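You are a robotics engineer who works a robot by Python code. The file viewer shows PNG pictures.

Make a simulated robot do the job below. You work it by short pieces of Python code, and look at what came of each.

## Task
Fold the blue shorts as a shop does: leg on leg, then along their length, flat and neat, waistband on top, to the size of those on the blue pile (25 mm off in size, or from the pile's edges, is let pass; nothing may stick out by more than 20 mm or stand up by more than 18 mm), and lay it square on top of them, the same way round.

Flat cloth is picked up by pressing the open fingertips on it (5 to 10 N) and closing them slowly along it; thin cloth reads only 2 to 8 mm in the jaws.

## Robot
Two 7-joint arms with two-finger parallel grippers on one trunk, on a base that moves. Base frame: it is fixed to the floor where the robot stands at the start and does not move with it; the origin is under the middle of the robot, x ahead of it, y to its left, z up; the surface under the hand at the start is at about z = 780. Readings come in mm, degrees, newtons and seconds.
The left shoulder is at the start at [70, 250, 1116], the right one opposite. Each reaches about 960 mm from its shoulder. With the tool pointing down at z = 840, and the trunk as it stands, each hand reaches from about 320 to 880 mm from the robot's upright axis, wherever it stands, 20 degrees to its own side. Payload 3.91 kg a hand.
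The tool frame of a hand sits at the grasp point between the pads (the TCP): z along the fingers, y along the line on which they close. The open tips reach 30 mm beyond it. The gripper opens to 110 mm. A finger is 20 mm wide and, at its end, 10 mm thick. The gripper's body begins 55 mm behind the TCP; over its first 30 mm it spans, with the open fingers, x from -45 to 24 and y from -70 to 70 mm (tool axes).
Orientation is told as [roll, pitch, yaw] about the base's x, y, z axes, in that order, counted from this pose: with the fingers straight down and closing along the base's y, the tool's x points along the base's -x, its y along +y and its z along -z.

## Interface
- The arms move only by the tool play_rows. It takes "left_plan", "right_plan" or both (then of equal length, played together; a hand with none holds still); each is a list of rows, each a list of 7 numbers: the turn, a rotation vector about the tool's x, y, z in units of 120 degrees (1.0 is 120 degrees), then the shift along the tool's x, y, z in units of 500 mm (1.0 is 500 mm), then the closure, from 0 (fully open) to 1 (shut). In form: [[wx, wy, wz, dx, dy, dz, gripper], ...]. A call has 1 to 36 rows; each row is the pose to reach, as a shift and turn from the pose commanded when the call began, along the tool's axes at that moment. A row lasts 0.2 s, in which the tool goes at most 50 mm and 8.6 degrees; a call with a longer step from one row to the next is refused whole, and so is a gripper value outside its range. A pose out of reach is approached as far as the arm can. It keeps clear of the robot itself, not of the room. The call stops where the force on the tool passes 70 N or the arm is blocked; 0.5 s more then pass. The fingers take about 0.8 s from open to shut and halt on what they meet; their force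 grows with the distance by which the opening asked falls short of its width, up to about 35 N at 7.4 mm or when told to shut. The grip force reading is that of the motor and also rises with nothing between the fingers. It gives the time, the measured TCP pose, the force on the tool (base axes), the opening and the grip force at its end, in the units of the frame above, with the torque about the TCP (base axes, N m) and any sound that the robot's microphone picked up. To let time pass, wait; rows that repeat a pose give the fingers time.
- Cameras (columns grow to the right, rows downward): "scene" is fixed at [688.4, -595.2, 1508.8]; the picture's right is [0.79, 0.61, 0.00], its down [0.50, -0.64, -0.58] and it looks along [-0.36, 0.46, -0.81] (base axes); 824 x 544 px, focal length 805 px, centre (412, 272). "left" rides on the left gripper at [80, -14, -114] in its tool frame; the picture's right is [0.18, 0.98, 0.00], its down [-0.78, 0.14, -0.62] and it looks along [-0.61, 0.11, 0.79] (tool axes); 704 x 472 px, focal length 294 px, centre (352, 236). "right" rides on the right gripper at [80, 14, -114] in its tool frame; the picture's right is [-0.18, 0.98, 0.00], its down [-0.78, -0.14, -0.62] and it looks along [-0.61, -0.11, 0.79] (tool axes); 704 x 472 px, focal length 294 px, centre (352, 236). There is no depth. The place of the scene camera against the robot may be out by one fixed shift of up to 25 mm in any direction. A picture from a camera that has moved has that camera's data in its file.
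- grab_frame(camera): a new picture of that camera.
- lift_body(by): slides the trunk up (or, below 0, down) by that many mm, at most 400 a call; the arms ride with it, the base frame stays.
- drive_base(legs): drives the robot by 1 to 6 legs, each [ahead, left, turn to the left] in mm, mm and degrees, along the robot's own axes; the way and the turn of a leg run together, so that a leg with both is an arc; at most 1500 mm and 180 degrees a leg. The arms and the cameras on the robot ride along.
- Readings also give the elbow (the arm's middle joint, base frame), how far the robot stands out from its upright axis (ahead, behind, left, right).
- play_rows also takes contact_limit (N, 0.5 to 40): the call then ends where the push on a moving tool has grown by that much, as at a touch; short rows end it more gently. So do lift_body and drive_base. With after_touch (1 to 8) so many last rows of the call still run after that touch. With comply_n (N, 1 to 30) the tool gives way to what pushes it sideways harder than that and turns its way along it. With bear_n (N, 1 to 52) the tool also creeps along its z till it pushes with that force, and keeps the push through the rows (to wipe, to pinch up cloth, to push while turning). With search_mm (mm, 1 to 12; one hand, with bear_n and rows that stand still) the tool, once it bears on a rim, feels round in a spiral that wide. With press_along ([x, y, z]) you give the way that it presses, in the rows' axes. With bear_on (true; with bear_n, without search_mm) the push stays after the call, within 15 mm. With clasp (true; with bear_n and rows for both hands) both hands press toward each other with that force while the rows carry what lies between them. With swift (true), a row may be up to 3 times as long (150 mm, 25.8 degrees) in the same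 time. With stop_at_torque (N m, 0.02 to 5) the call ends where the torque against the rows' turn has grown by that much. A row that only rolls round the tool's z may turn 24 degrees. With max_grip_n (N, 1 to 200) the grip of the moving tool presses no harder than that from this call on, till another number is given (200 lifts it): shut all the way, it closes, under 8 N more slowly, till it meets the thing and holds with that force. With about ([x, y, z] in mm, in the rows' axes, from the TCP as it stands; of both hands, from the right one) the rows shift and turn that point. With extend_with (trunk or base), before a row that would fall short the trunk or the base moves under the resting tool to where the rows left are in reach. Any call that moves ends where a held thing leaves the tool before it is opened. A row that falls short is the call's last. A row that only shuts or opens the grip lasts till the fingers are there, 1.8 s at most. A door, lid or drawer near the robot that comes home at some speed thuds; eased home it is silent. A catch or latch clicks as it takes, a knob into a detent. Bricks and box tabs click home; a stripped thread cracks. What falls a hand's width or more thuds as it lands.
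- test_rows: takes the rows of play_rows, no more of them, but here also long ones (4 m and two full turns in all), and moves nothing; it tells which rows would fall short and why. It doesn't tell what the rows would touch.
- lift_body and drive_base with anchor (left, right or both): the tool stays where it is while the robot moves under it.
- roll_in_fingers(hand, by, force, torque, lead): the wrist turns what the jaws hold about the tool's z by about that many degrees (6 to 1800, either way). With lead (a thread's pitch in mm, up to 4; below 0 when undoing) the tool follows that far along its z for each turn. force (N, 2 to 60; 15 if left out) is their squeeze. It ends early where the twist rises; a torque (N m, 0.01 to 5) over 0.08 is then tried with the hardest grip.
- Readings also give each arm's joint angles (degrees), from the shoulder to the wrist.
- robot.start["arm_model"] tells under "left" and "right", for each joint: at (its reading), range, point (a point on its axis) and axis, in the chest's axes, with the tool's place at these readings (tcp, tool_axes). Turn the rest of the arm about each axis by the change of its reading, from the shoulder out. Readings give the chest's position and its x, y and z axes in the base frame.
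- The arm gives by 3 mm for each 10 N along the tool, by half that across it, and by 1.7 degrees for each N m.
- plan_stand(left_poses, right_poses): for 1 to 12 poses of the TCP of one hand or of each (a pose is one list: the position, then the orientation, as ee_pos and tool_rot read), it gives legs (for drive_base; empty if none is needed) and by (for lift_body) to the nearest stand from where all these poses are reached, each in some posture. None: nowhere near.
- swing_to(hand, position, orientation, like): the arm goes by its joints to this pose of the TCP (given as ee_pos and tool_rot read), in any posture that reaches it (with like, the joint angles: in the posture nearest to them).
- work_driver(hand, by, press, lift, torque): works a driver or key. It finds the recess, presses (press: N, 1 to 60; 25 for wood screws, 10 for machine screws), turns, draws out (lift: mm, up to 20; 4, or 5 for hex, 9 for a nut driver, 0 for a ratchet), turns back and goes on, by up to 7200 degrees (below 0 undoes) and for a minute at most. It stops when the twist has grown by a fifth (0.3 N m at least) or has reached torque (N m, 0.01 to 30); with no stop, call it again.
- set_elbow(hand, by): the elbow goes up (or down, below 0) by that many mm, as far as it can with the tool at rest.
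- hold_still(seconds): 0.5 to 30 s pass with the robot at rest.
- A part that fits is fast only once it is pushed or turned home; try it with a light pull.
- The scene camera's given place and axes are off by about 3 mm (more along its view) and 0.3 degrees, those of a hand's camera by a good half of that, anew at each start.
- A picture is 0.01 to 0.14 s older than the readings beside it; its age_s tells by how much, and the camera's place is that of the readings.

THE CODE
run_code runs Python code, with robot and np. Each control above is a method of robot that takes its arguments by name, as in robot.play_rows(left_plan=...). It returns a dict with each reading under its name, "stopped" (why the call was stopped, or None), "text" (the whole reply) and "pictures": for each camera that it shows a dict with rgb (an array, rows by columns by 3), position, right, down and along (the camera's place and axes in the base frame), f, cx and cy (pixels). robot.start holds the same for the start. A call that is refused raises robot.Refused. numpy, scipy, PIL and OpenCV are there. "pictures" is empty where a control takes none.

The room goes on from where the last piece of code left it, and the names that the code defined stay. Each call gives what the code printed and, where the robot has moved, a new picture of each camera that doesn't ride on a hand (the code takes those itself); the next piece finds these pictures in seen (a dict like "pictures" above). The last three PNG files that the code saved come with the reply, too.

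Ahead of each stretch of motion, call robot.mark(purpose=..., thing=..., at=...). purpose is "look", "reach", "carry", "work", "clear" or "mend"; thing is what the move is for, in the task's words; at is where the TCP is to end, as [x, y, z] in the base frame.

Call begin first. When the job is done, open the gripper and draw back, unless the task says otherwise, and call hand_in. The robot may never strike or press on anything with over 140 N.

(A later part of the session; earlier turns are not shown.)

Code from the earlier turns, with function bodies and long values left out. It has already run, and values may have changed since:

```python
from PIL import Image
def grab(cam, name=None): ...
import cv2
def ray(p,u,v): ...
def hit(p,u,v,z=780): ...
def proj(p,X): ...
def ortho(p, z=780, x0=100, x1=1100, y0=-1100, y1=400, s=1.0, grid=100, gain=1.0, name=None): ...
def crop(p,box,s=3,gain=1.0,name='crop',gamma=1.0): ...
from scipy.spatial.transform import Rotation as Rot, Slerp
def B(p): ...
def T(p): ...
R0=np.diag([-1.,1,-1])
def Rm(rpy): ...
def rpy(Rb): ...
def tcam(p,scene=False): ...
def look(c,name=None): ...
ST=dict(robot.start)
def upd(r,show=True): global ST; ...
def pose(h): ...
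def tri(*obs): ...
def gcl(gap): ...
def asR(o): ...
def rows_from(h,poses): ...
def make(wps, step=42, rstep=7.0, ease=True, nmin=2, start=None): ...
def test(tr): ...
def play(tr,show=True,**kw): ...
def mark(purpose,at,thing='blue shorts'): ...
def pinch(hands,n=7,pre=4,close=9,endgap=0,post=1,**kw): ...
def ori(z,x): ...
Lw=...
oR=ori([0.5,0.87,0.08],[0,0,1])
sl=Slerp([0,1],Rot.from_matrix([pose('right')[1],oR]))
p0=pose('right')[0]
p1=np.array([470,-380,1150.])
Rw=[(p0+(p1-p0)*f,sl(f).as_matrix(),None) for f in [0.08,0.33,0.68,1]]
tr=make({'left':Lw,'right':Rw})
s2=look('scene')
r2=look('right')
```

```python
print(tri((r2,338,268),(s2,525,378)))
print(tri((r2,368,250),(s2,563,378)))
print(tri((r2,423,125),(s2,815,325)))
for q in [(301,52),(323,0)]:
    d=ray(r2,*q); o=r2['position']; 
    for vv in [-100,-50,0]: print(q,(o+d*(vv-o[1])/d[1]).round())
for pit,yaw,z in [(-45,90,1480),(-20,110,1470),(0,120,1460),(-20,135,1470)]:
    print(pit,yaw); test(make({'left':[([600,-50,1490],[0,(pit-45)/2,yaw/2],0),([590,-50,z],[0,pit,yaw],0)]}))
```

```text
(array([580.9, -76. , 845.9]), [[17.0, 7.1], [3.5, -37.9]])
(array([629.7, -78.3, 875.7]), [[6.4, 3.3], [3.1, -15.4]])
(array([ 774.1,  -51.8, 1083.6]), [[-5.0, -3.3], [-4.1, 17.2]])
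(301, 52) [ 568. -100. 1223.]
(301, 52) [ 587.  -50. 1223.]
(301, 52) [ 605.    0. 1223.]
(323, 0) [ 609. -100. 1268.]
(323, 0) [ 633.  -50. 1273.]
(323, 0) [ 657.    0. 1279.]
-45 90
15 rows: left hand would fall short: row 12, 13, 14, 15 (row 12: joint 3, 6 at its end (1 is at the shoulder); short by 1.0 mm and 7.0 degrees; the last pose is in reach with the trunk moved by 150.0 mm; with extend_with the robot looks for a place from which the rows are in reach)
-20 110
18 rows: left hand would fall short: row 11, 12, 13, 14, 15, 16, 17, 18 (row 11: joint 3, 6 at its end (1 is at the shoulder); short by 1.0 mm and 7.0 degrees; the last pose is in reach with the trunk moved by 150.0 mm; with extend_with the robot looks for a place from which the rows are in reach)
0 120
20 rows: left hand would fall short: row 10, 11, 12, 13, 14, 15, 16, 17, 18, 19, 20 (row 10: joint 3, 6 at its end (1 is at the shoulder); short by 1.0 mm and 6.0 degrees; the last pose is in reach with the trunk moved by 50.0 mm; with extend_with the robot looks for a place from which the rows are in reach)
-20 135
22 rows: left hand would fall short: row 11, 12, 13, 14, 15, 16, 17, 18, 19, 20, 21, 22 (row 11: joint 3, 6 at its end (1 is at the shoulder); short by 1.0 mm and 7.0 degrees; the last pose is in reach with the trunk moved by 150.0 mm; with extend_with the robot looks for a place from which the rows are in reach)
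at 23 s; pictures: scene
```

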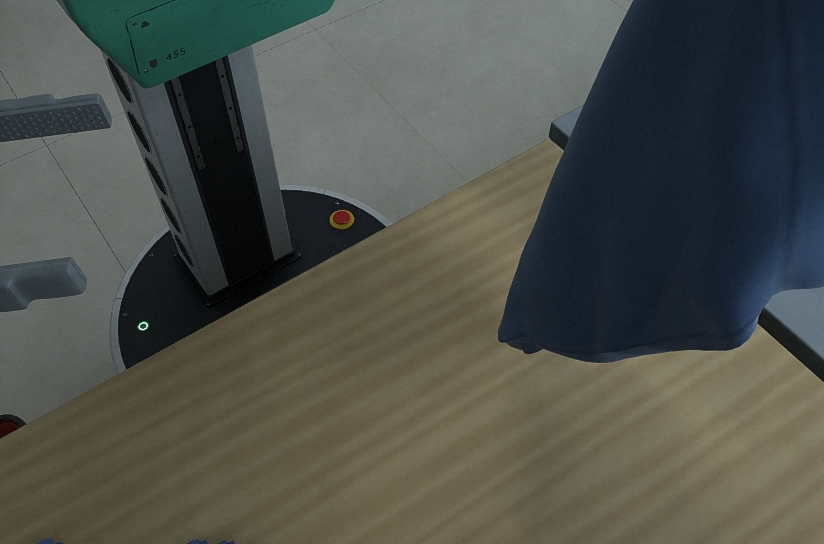

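```python
ims=[];obs=[]
for i in range(4):
    r=upd(robot.hold_still(seconds=0.7),False)
    a=look('right');b=look('scene');obs.append((a,b))
    print(r['t'],ST['left_finger_gap'],ST['left_wrist_force'])
def enh(a,g=2.5): return np.clip(a.astype(float)*g,0,255).astype(np.uint8)
Image.fromarray(cv2.resize(np.hstack([enh(a['rgb'][0:280,270:450]) for a,b in obs]),None,fx=2.2,fy=2.2,interpolation=cv2.INTER_CUBIC)).save('c1.png')
Image.fromarray(np.hstack([enh(b['rgb'][0:420,450:824]) for a,b in obs])).save('c2.png')
```

```text
26.5 3.0 [0.2, -0.2, -2.8]
27.4 3.0 [0.0, -0.3, -3.0]
28.2 3.0 [0.1, 0.0, -2.9]
29.1 3.0 [0.2, -0.1, -3.1]
at 29 s; pictures: scene, c1.png, c2.png
```

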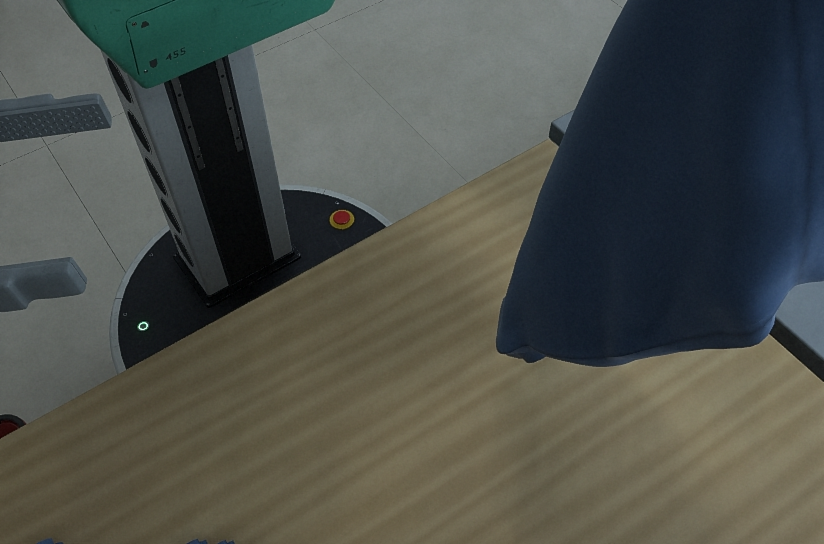

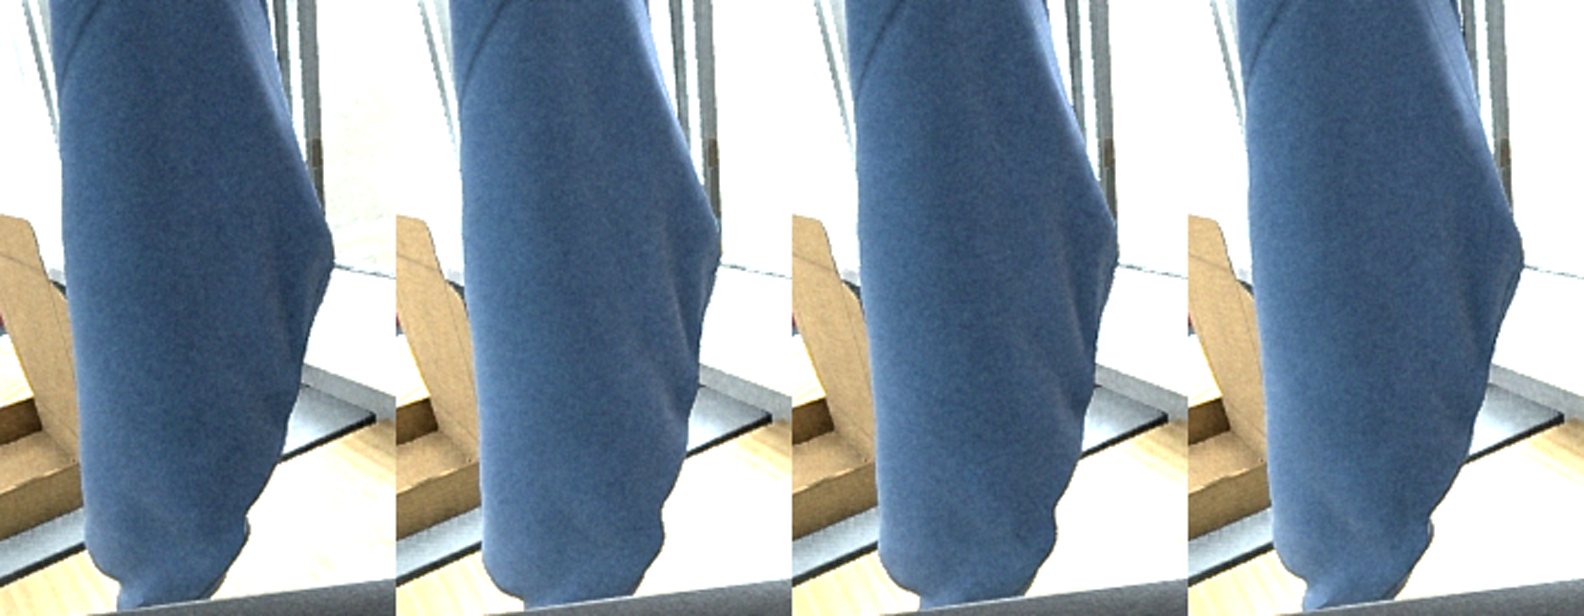

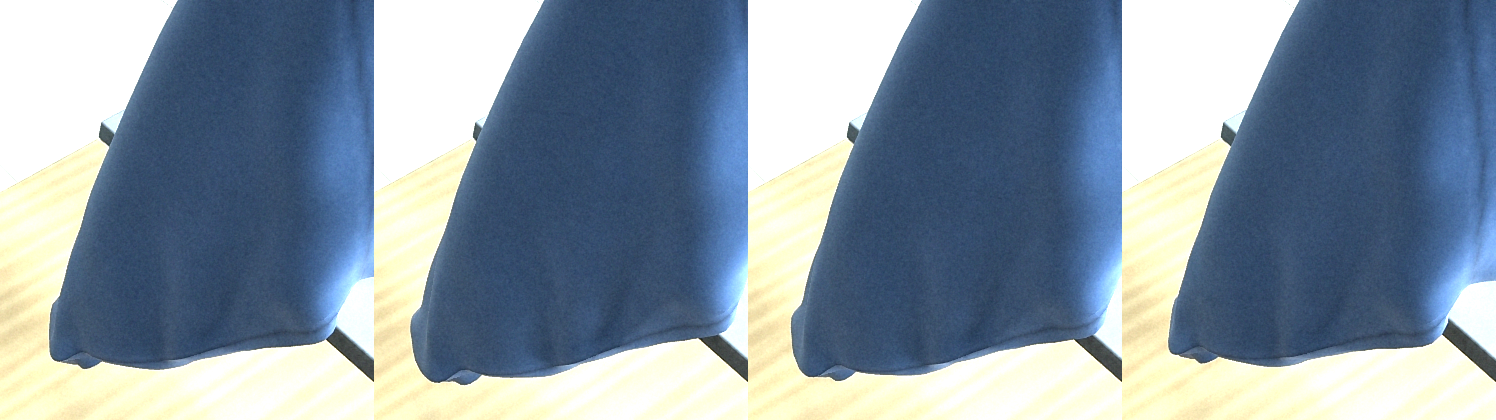

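```python
l4=look('left'); crop(l4,(290,0,470,220),5,2.5,'c1')
r2=look('right'); crop(r2,(280,0,430,110),7,3.0,'c2')
print(proj(r2,[640,-50,1475]))
```

```text
(array([ 280.45620094, -272.66176533]), np.float64(274.2796802596135))
at 30 s; pictures: c1.png, c2.png
```

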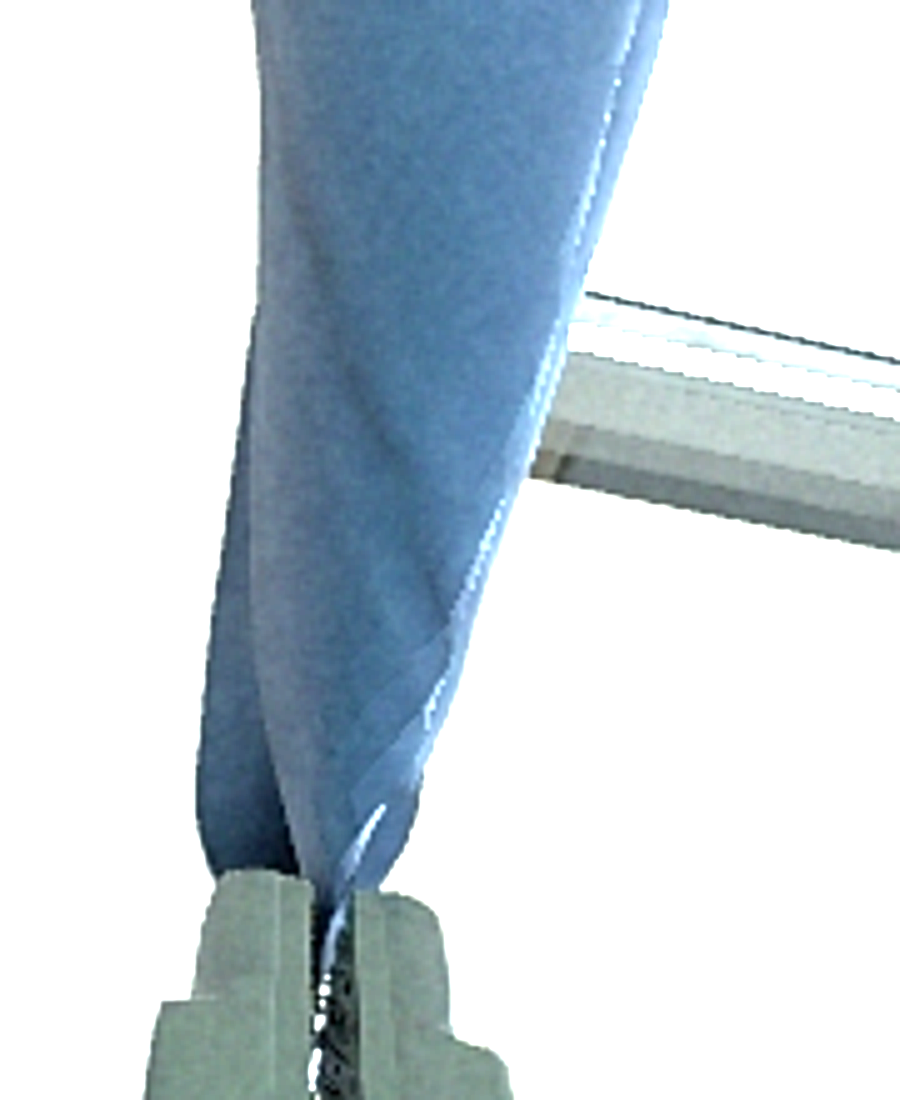

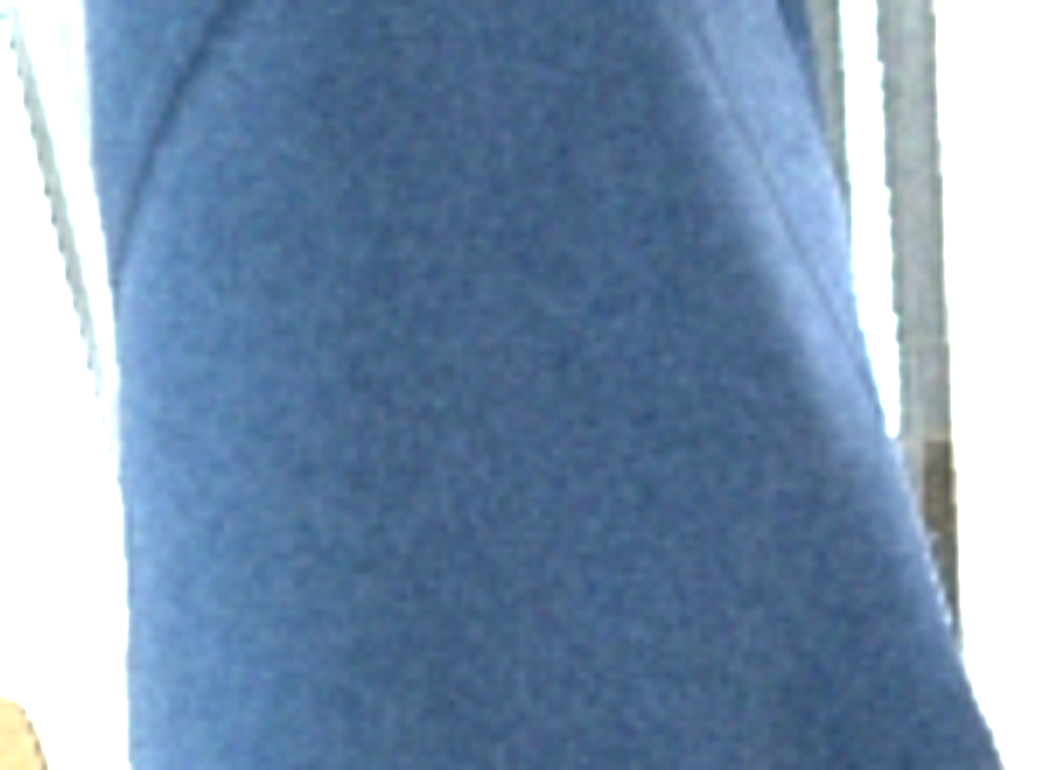

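```python
for pit,yaw,p in [(-45,-60,[520,-150,1430]),(-45,-75,[500,-160,1430]),(-60,-70,[520,-170,1430]),(-60,-90,[480,-170,1430])]:
    print(pit,yaw); test(make({'left':[([p[0]+15,p[1]+10,1485],[0,pit,yaw*0.9],0),(p,[0,pit,yaw],0)]}))
test(make({'right':[([560,-470,1110],ori([0.1,1,0.05],[0,0,1]),None),([580,-250,1080],ori([0.1,1,0.05],[0,0,1]),None)]}))
```

```text
-45 -60
11 rows: every row is in reach
-45 -75
13 rows: every row is in reach
-60 -70
13 rows: every row is in reach
-60 -90
15 rows: left hand would fall short: row 14, 15 (row 14: joint 7 at its end (1 is at the shoulder); short by 21.0 mm and 3.0 degrees; another posture of the arm reaches the last pose; with extend_with the robot looks for a place from which the rows are in reach)
11 rows: every row is in reach
at 30 s; pictures: scene
```

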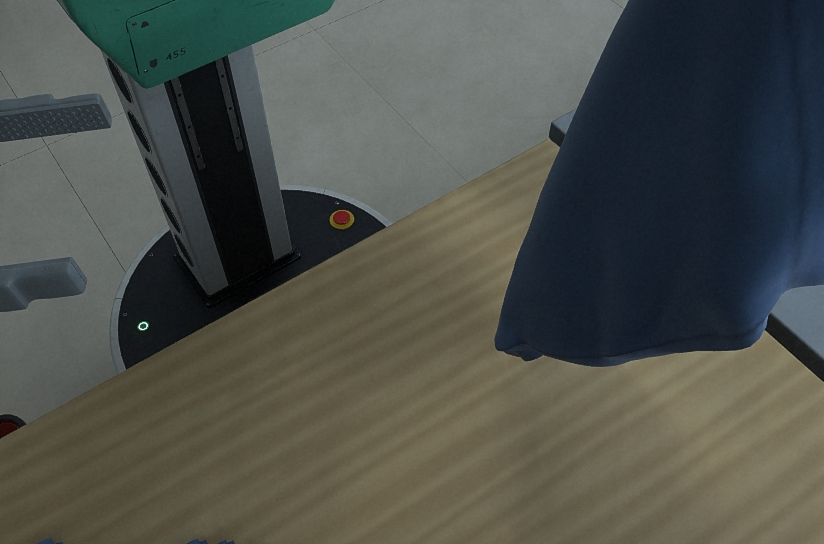

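```python
oR=ori([0.1,1,0.08],[0,0,1])
tr=make({'left':[([515,-100,1490],[0,-45,-66],0),([505,-105,1425],[0,-45,-72],0)],
         'right':[([560,-470,1130],oR,None),([570,-470,1110],oR,None)]},step=18,rstep=4.5)
t=test(tr)
if 'every row' in t['text']:
    mark('reach',[570,-470,1110]); play(tr)
    upd(robot.hold_still(seconds=1.5),False)
    r3=look('right','right'); s3=look('scene')
    crop(s3,(250,0,824,450),2.2,2.5,'c1')
    crop(r3,(200,0,500,280),4,2.5,'c2')
```

```text
20 rows: every row is in reach
t 34.0 stopped: None
  left [ 505.4 -104.6 1424.6] [ -0.2 -44.8 -71.7] F [-0.1  0.3 -3.8] gap 2.7 gf 12.6 j [118, 24, -54, 88, -67, 90, -170] elb [ 420.  283. 1298.]
  right [ 570.2 -469.9 1110. ] [-179.8   85.2   84.4] F [-0.2  0.   0. ] gap 109.9 gf 0.0 j [117, 78, -125, 98, 14, 67, -102] elb [ 194. -755. 1153.]
at 36 s; pictures: scene, right.png, c1.png, c2.png
```

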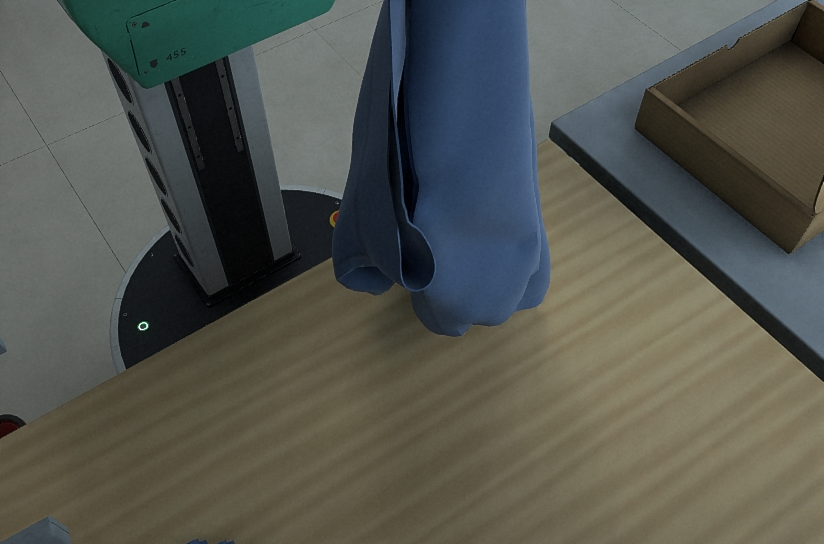

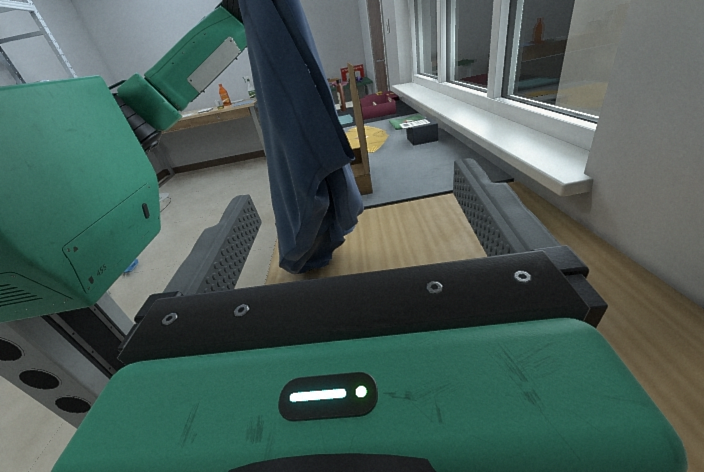

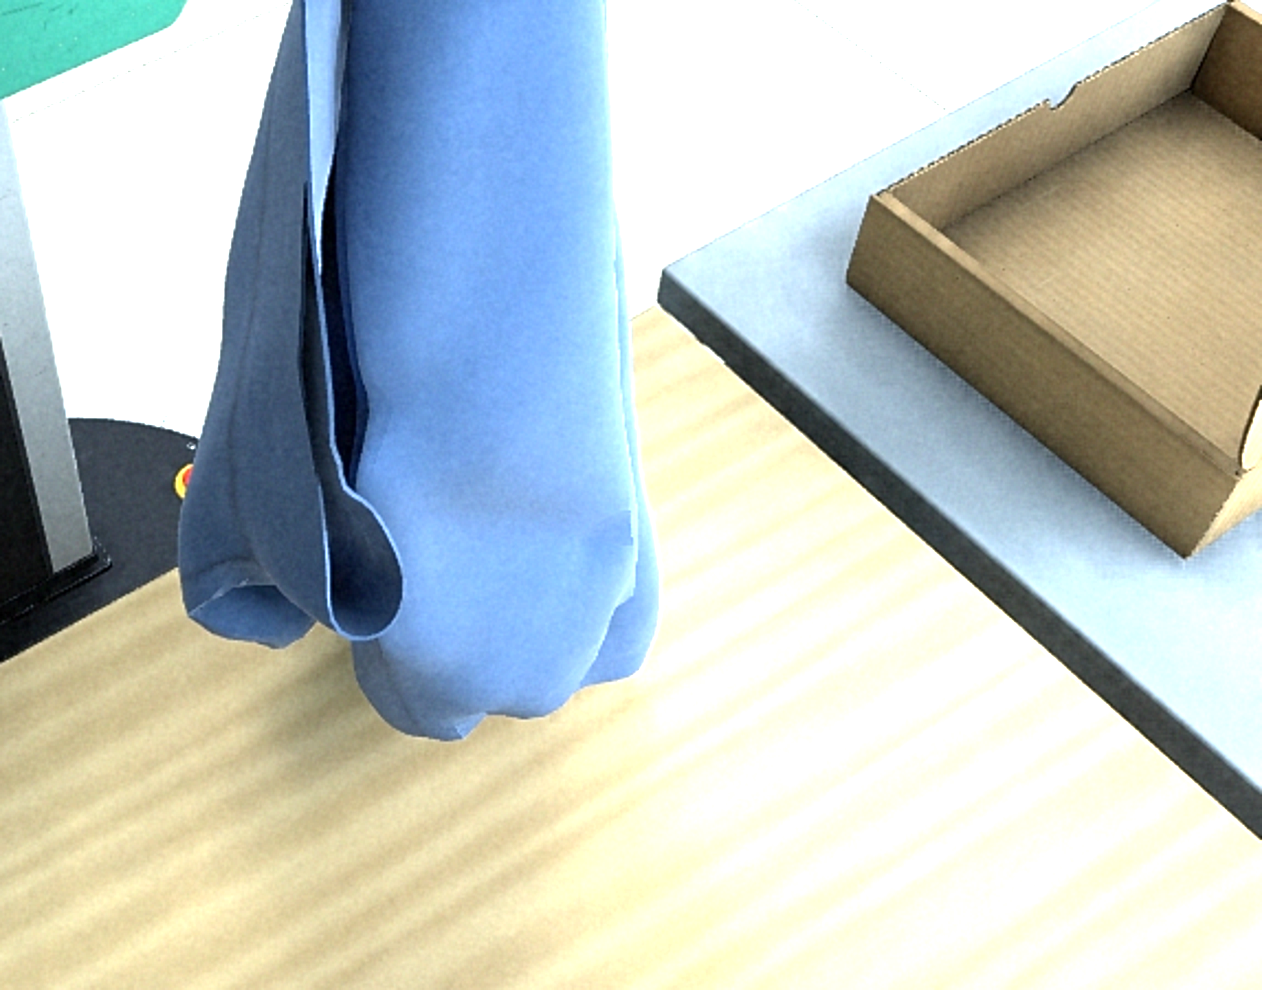

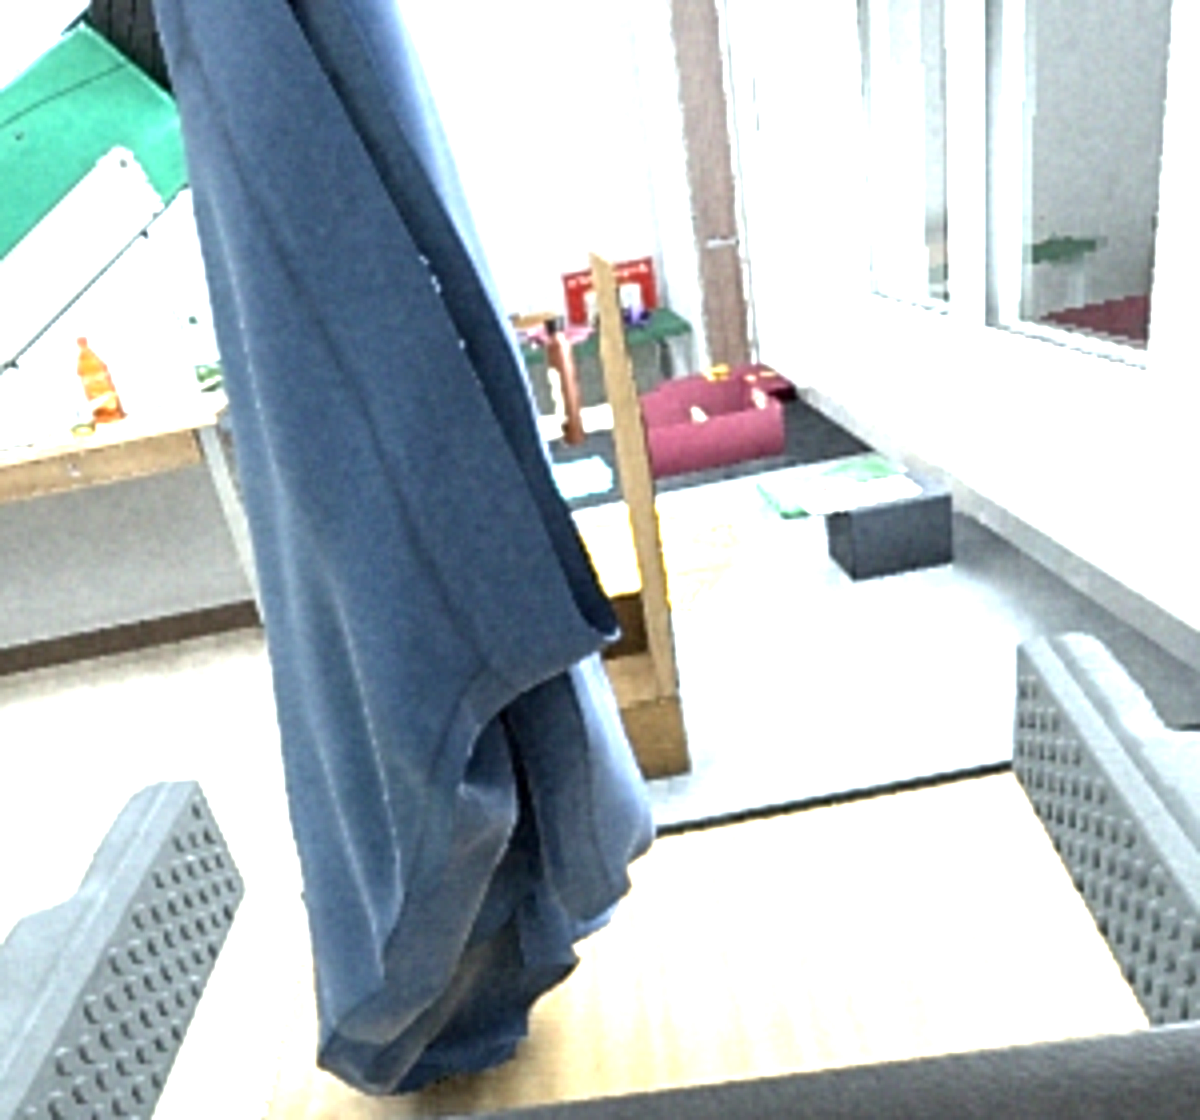

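```python
for i in range(2):
    r3=look('right'); s3=look('scene')
    crop(s3,(320,150,470,330),5,2.8,'c1' if i==0 else 'c3')
    if i==0: robot.hold_still(seconds=0.6)
crop(r3,(280,80,380,220),7,2.8,'c2')
print(tri((r3,353,159),(s3,415,290)))
print(tri((r3,321,170),(s3,362,267)))
def epi(pa,u,v,pb,ds):
    d=ray(pa,u,v)
    return [( (pa['position']+d*t).round().tolist(), proj(pb,pa['position']+d*t)[0].round().tolist()) for t in ds]
for q in [(353,159),(345,152),(321,168),(281,263)]:
    print(q,epi(r3,*q,s3,[380,420,460,500,560]))
```

```text
(array([ 584.1, -213.6, 1055.6]), [[1.2, 0.5], [-0.8, -2.3]])
(array([ 543.4, -231.1, 1054.4]), [[2.9, 1.3], [-2.2, -5.2]])
(353, 159) [([582.0, -229.0, 1062.0], [393.0, 292.0]), ([583.0, -191.0, 1049.0], [439.0, 277.0]), ([584.0, -153.0, 1037.0], [481.0, 263.0]), ([586.0, -115.0, 1024.0], [521.0, 250.0]), ([587.0, -58.0, 1006.0], [574.0, 232.0])]
(345, 152) [([574.0, -226.0, 1071.0], [390.0, 273.0]), ([574.0, -188.0, 1060.0], [436.0, 257.0]), ([575.0, -150.0, 1049.0], [478.0, 242.0]), ([575.0, -111.0, 1037.0], [517.0, 228.0]), ([575.0, -54.0, 1020.0], [571.0, 208.0])]
(321, 168) [([541.0, -231.0, 1059.0], [357.0, 255.0]), ([538.0, -194.0, 1047.0], [399.0, 238.0]), ([534.0, -156.0, 1034.0], [437.0, 223.0]), ([531.0, -118.0, 1021.0], [473.0, 209.0]), ([526.0, -61.0, 1002.0], [521.0, 189.0])]
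(281, 263) [([469.0, -291.0, 970.0], [252.0, 298.0]), ([458.0, -259.0, 948.0], [283.0, 285.0]), ([447.0, -228.0, 926.0], [310.0, 274.0]), ([436.0, -196.0, 904.0], [336.0, 264.0]), ([420.0, -149.0, 871.0], [370.0, 251.0])]
at 38 s; pictures: scene, c1.png, c3.png, c2.png
```

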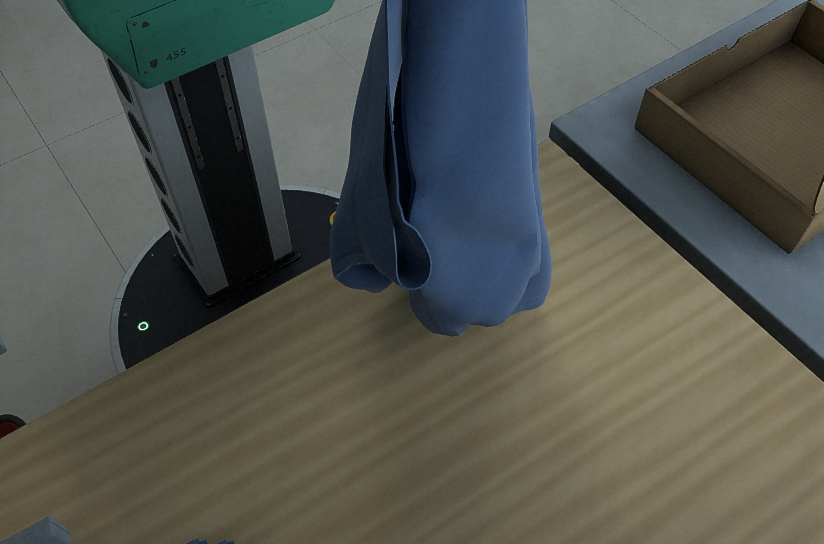

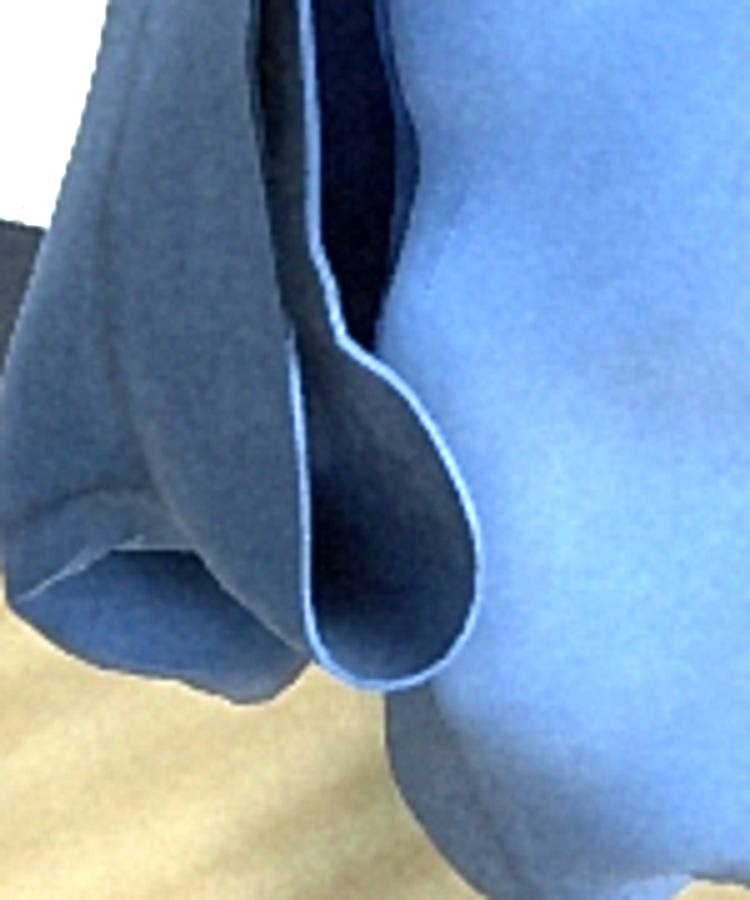

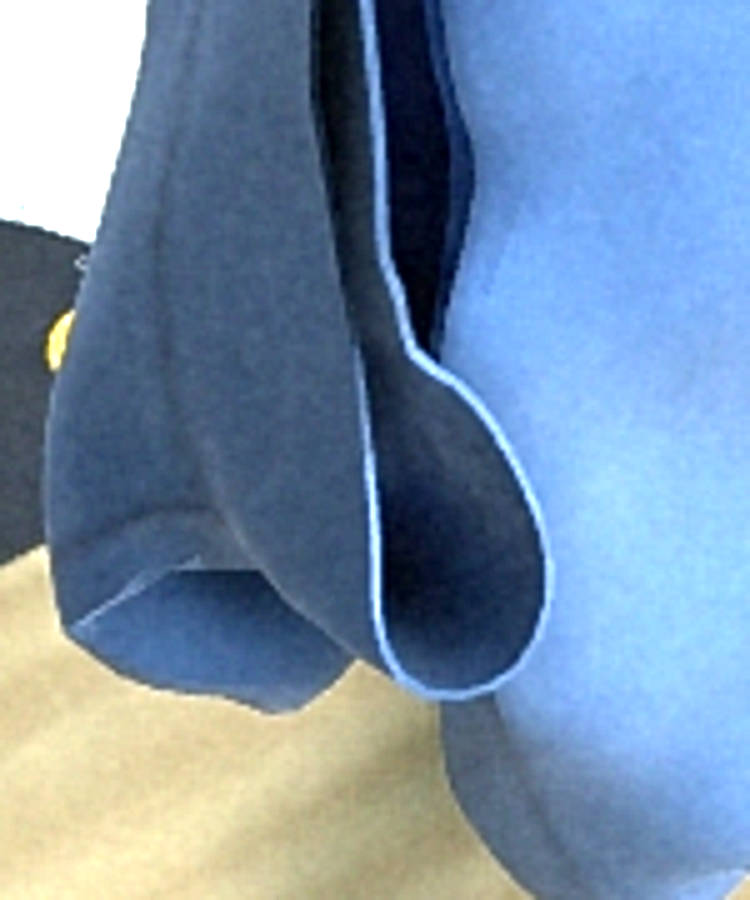

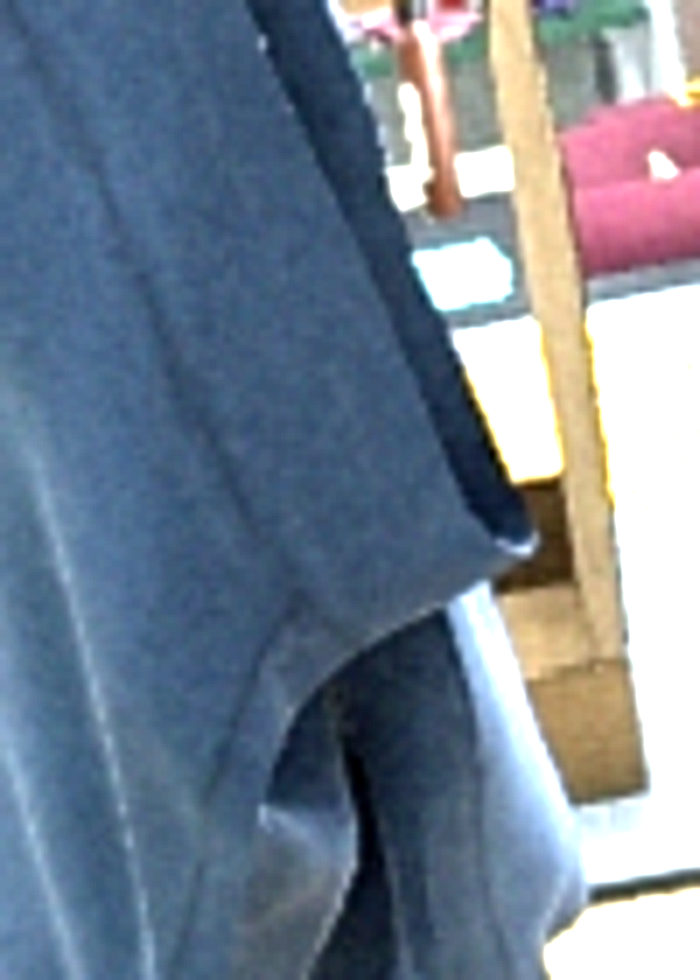

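```python
def hd(a,dz=0.0): return ori([np.cos(np.radians(a)),np.sin(np.radians(a)),dz],[0,0,1])
for a,dz in [(145,0),(155,0),(165,0),(155,-0.3),(170,-0.5)]:
    o=hd(a,dz); g=np.array([579,-222,1070.]); pre=g-70*o[:,2]
    print(a,dz); test(make({'right':[([650,-370,1095],hd((84+a)/2,dz/2),90),(pre,o,80),(g,o,80)]}))
```

```text
145 0
12 rows: every row is in reach
155 0
14 rows: right hand would fall short: row 10, 11, 12 (row 10: joint 6 at its end (1 is at the shoulder); short by 22.0 mm and 6.0 degrees; another posture of the arm reaches the last pose; with extend_with the robot looks for a place from which the rows are in reach)
165 0
15 rows: right hand would fall short: row 9, 10, 11, 12, 13, 14, 15 (row 9: joint 6 at its end (1 is at the shoulder); short by 17.0 mm and 5.0 degrees; no clear posture reaches the last pose from here; it does with the base 100.0 mm ahead and 0.0 to the left; it does with the tool turned by [5.0, 9.0, -11.0] degrees about the base axes; with extend_with the robot looks for a place from which the rows are in reach)
155 -0.3
14 rows: right hand would fall short: row 11, 12 (row 11: joint 6 at its end (1 is at the shoulder); short by 24.0 mm and 8.0 degrees; another posture of the arm reaches the last pose; with extend_with the robot looks for a place from which the rows are in reach)
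170 -0.5
17 rows: right hand would fall short: row 11, 12, 13, 14, 15, 16 (row 11: joint 6 at its end (1 is at the shoulder); short by 22.0 mm and 6.0 degrees; another posture of the arm reaches the last pose; with extend_with the robot looks for a place from which the rows are in reach)
at 38 s; pictures: scene
```

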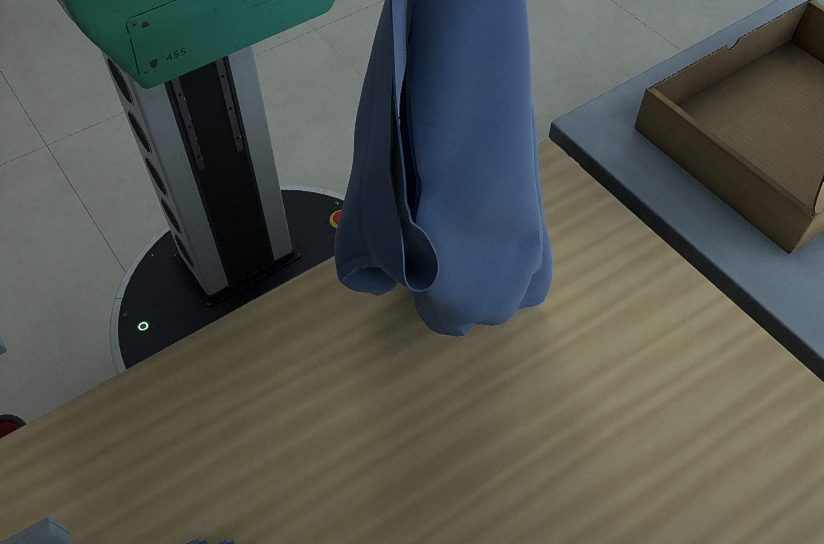

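```python
o=hd(146,0.3); g=np.array([580,-223,1068.]); pre=g-65*o[:,2]
t=test(make({'right':[([645,-370,1070],hd(115,0.2),90),(pre,o,80),(g,o,80)]}))
if 'every row' in t['text']:
    mark('reach',g); play(make({'right':[([645,-370,1070],hd(115,0.2),90),(pre,o,80)]}))
    r4=look('right','right'); s4=look('scene'); crop(r4,(200,0,500,280),4,2.0,'c2')
```

```text
12 rows: every row is in reach
t 40.8 stopped: None
  left [ 505.  -103.9 1424.2] [  0.1 -45.  -71.8] F [-0.1 -0.1 -3.3] gap 2.7 gf 12.0 j [118, 25, -55, 88, -66, 89, -170] elb [ 418.  286. 1301.]
  right [ 631.2 -260.8 1048.4] [-178.9   73.3  146.3] F [-0.3  0.1  0.1] gap 80.5 gf 0.0 j [73, 28, -76, 59, 1, 114, -85] elb [ 447. -535. 1017.]
at 41 s; pictures: scene, right.png, c2.png
```

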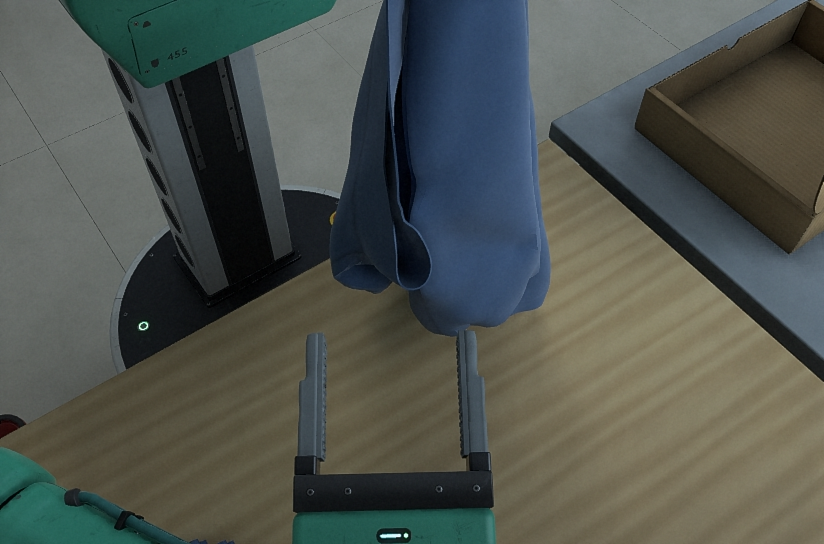

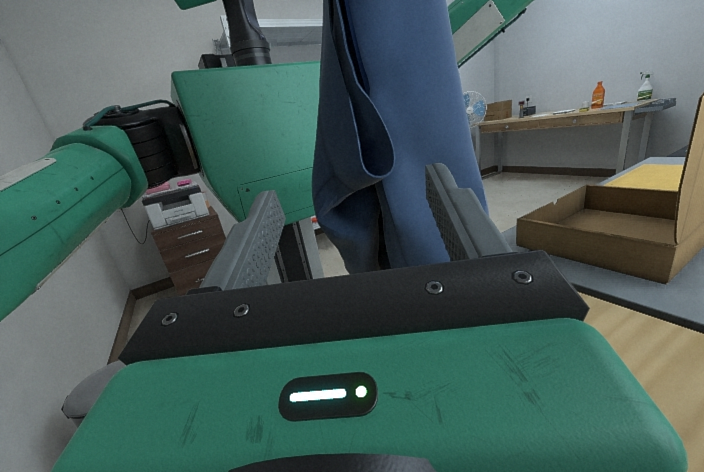

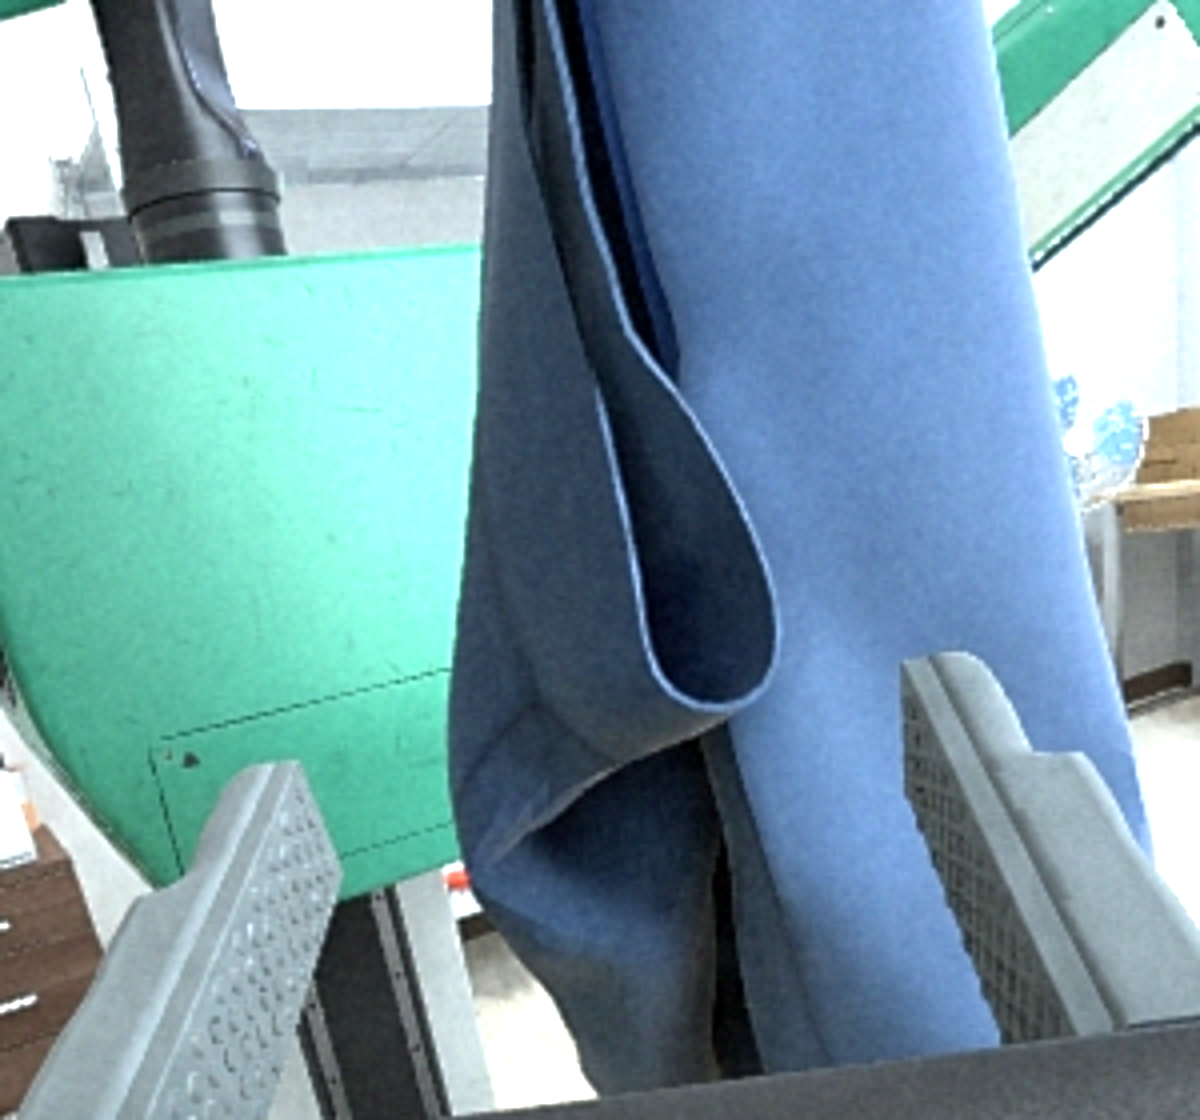

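```python
print(tri((r4,379,177),(r3,353,159)),tri((r4,379,177),(s4,414,290)))
print('band end',tri((r4,335,177),(r3,322,164)))
p,Rr=pose('right')
for s in [-1,1]: print(proj(s4,p+Rr@[10,s*40.2,30])[0],proj(r4,p+Rr@[10,s*40.2,30])[0])
# other fold behind
print(tri((r4,430,170),(s4,480,230)))
```

```text
(array([ 582.9, -207.5, 1054.9]), [[-0.1, 0.4], [-0.1, -0.2]]) (array([ 587.3, -213.3, 1056.4]), [[-3.4, 0.6], [3.3, -0.1]])
band end (array([ 542.2, -219. , 1057.9]), [[0.2, -2.8], [0.4, 1.6]])
[334.2918313  329.92405414] [276.0445227  187.52929938]
[459.39897735 328.42826923] [424.72577966 163.05669697]
(array([ 563.6, -139.8, 1043.8]), [[0.9, -0.1], [-1.1, -0.2]])
at 41 s; pictures: none, as the robot has not moved
```

```python
g=np.array([578,-218,1067.])
mark('reach',g)
tr=make({'right':[(g,o,66)]},step=25)
tr['right']+= [(g,o,gcl(x)) for x in [45,22,0,0]]
play(tr)
r5=look('right','right')
```

```text
t 50.4 stopped: None
  left [ 505.1 -103.8 1424. ] [  0.1 -45.1 -71.8] F [-0.1  0.1 -3.8] gap 2.7 gf 12.2 j [118, 25, -55, 88, -66, 89, -170] elb [ 418.  286. 1300.]
  right [ 578.8 -218.4 1066.6] [179.9  73.6 145.7] F [-0.2  0.6  0.3] gap 4.1 gf 34.8 j [72, 30, -74, 74, 0, 103, -85] elb [ 436. -553. 1012.]
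at 50 s; pictures: scene, right.png
```

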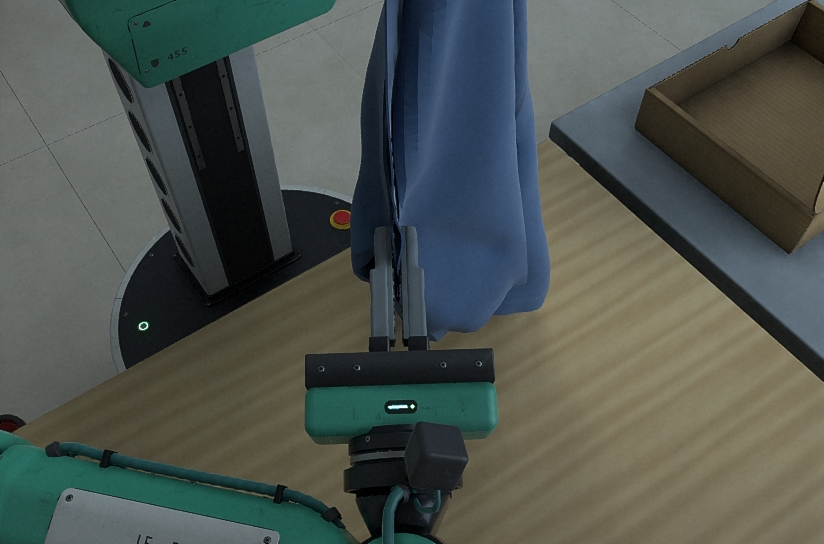

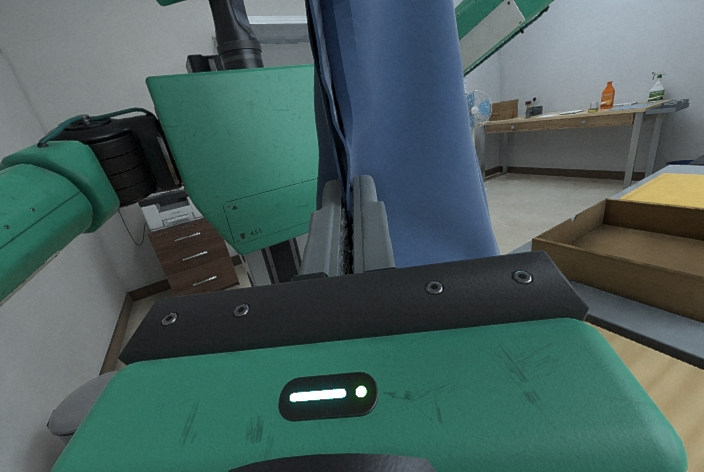

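```python
def RX(a): return Rot.from_euler('x',a,degrees=True).as_matrix()
def RY(a): return Rot.from_euler('y',a,degrees=True).as_matrix()
def RZ(a): return Rot.from_euler('z',a,degrees=True).as_matrix()
def slerpR(A,Bm,f): return Slerp([0,1],Rot.from_matrix([A,Bm]))(f).as_matrix()
DL,DR=25,15
def gp(h,d): p,Rr=pose(h); return p+d*Rr[:,2]
gL,gR=gp('left',DL),gp('right',DR); print(gL,gR,np.linalg.norm(gL-gR))
oL1=RY(-45)@RZ(35)@R0; oR1=RY(-25)@RX(15)@RZ(-90)@R0
m0=(gL+gR)/2; m1=np.array([470,-100,1300.]); d0=(gR-gL)/np.linalg.norm(gR-gL); d1=np.array([0,-1.,0])
oL0=pose('left')[1]; oR0=pose('right')[1]
Lw=[];Rw=[]
for f in np.linspace(0,1,7)[1:]:
    om=np.arccos(d0@d1); d=(np.sin((1-f)*om)*d0+np.sin(f*om)*d1)/np.sin(om)
    dist=351-6*f-14*np.sin(np.pi*f); m=m0+(m1-m0)*f+[0,0,25*np.sin(np.pi*f)]
    a=slerpR(oL0,oL1,f); b=slerpR(oR0,oR1,f)
    Lw.append((m-d*dist/2-DL*a[:,2],a,0)); Rw.append((m+d*dist/2-DR*b[:,2],b,0))
    print(Lw[-1][0].round(),a[:,2].round(2),Rw[-1][0].round(),b[:,2].round(2),b[:,0].round(2))
tr=make({'left':Lw,'right':Rw},step=30,rstep=6.5); test(tr)
oL2=RY(-10)@RZ(40)@R0; oR2=RX(12)@RZ(-90)@R0
def both(u,z,a,b,vc=-100,w=345): return (np.array([u,vc+w/2,z])-DL*a[:,2],a,0),(np.array([u,vc-w/2,z])-DR*b[:,2],b,0)
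ex=[both(330,1200,oL1,oR1),both(600,1000,slerpR(oL1,oL2,.6),slerpR(oR1,oR2,.6)),both(815,795,oL2,oR2)]
test(make({'left':Lw+[e[0] for e in ex],'right':Rw+[e[1] for e in ex]}))
```

```text
[ 510.65936772 -120.63193923 1406.35323761] [ 566.86513363 -210.32831683 1070.8351154 ] 351.81946877031567
[ 493.  -60. 1429.] [ 0.37 -0.63 -0.68] [ 563. -244. 1111.] [-0.71  0.71  0.01] [0.04 0.03 1.  ]
[ 482.  -22. 1425.] [ 0.51 -0.56 -0.66] [ 545. -263. 1157.] [-0.54  0.79 -0.27] [-0.11  0.25  0.96]
[ 472.   11. 1411.] [ 0.61 -0.44 -0.65] [ 526. -277. 1202.] [-0.33  0.78 -0.53] [-0.21  0.48  0.85]
[ 464.   37. 1388.] [ 0.69 -0.31 -0.66] [ 506. -284. 1242.] [-0.07  0.68 -0.73] [-0.25  0.69  0.68]
[ 457.   58. 1356.] [ 0.72 -0.15 -0.68] [ 485. -284. 1279.] [ 0.18  0.5  -0.85] [-0.21  0.86  0.46]
[ 452.   72. 1318.] [ 0.71 -0.   -0.71] [ 464. -276. 1313.] [ 0.41  0.26 -0.88] [-0.11  0.97  0.23]
20 rows: every row is in reach
38 rows: left hand would fall short: row 21, 22, 23, 24, 25 (row 21: joint 4 at its end (1 is at the shoulder); short by 38.0 mm and 2.0 degrees; another posture of the arm reaches the last pose; with extend_with the robot looks for a place from which the rows are in reach)
at 50 s; pictures: scene
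```

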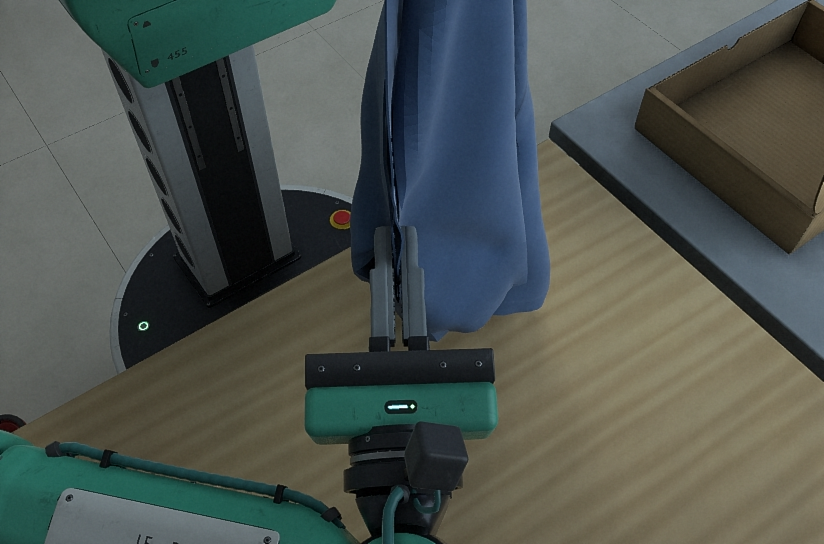

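```python
oL1=RY(-30)@RZ(35)@R0; oR1=RY(-15)@RX(15)@RZ(-90)@R0; m1=np.array([430,-100,1290.])
Lw=[];Rw=[]
for f in np.linspace(0,1,7)[1:]:
    om=np.arccos(d0@d1); d=(np.sin((1-f)*om)*d0+np.sin(f*om)*d1)/np.sin(om)
    dist=351-6*f-14*np.sin(np.pi*f); m=m0+(m1-m0)*f+[0,0,30*np.sin(np.pi*f)]
    a=slerpR(oL0,oL1,f); b=slerpR(oR0,oR1,f)
    Lw.append((m-d*dist/2-DL*a[:,2],a,0)); Rw.append((m+d*dist/2-DR*b[:,2],b,0))
tr=make({'left':Lw,'right':Rw},step=30,rstep=6.5); t=test(tr)
if 'every row' in t['text']:
    mark('work',Rw[-1][0]); play(tr)
    r5=look('right','right'); l5=look('left','left')
```

```text
19 rows: every row is in reach
t 54.7 stopped: None
  left [ 418.3   72.5 1311.8] [-18.2 -24.   38.7] F [ 0.2 -5.  -0.8] gap 3.0 gf 13.7 j [142, 48, -82, 118, -65, 103, -70] elb [ 270.  413. 1342.]
  right [ 427.2 -276.7 1304. ] [ 15.6  15.  -86. ] F [-0.2  4.9 -1.9] gap 4.1 gf 34.6 j [137, 48, -83, 113, -52, 94, -17] elb [ 288. -651. 1325.]
at 55 s; pictures: scene, right.png, left.png
```

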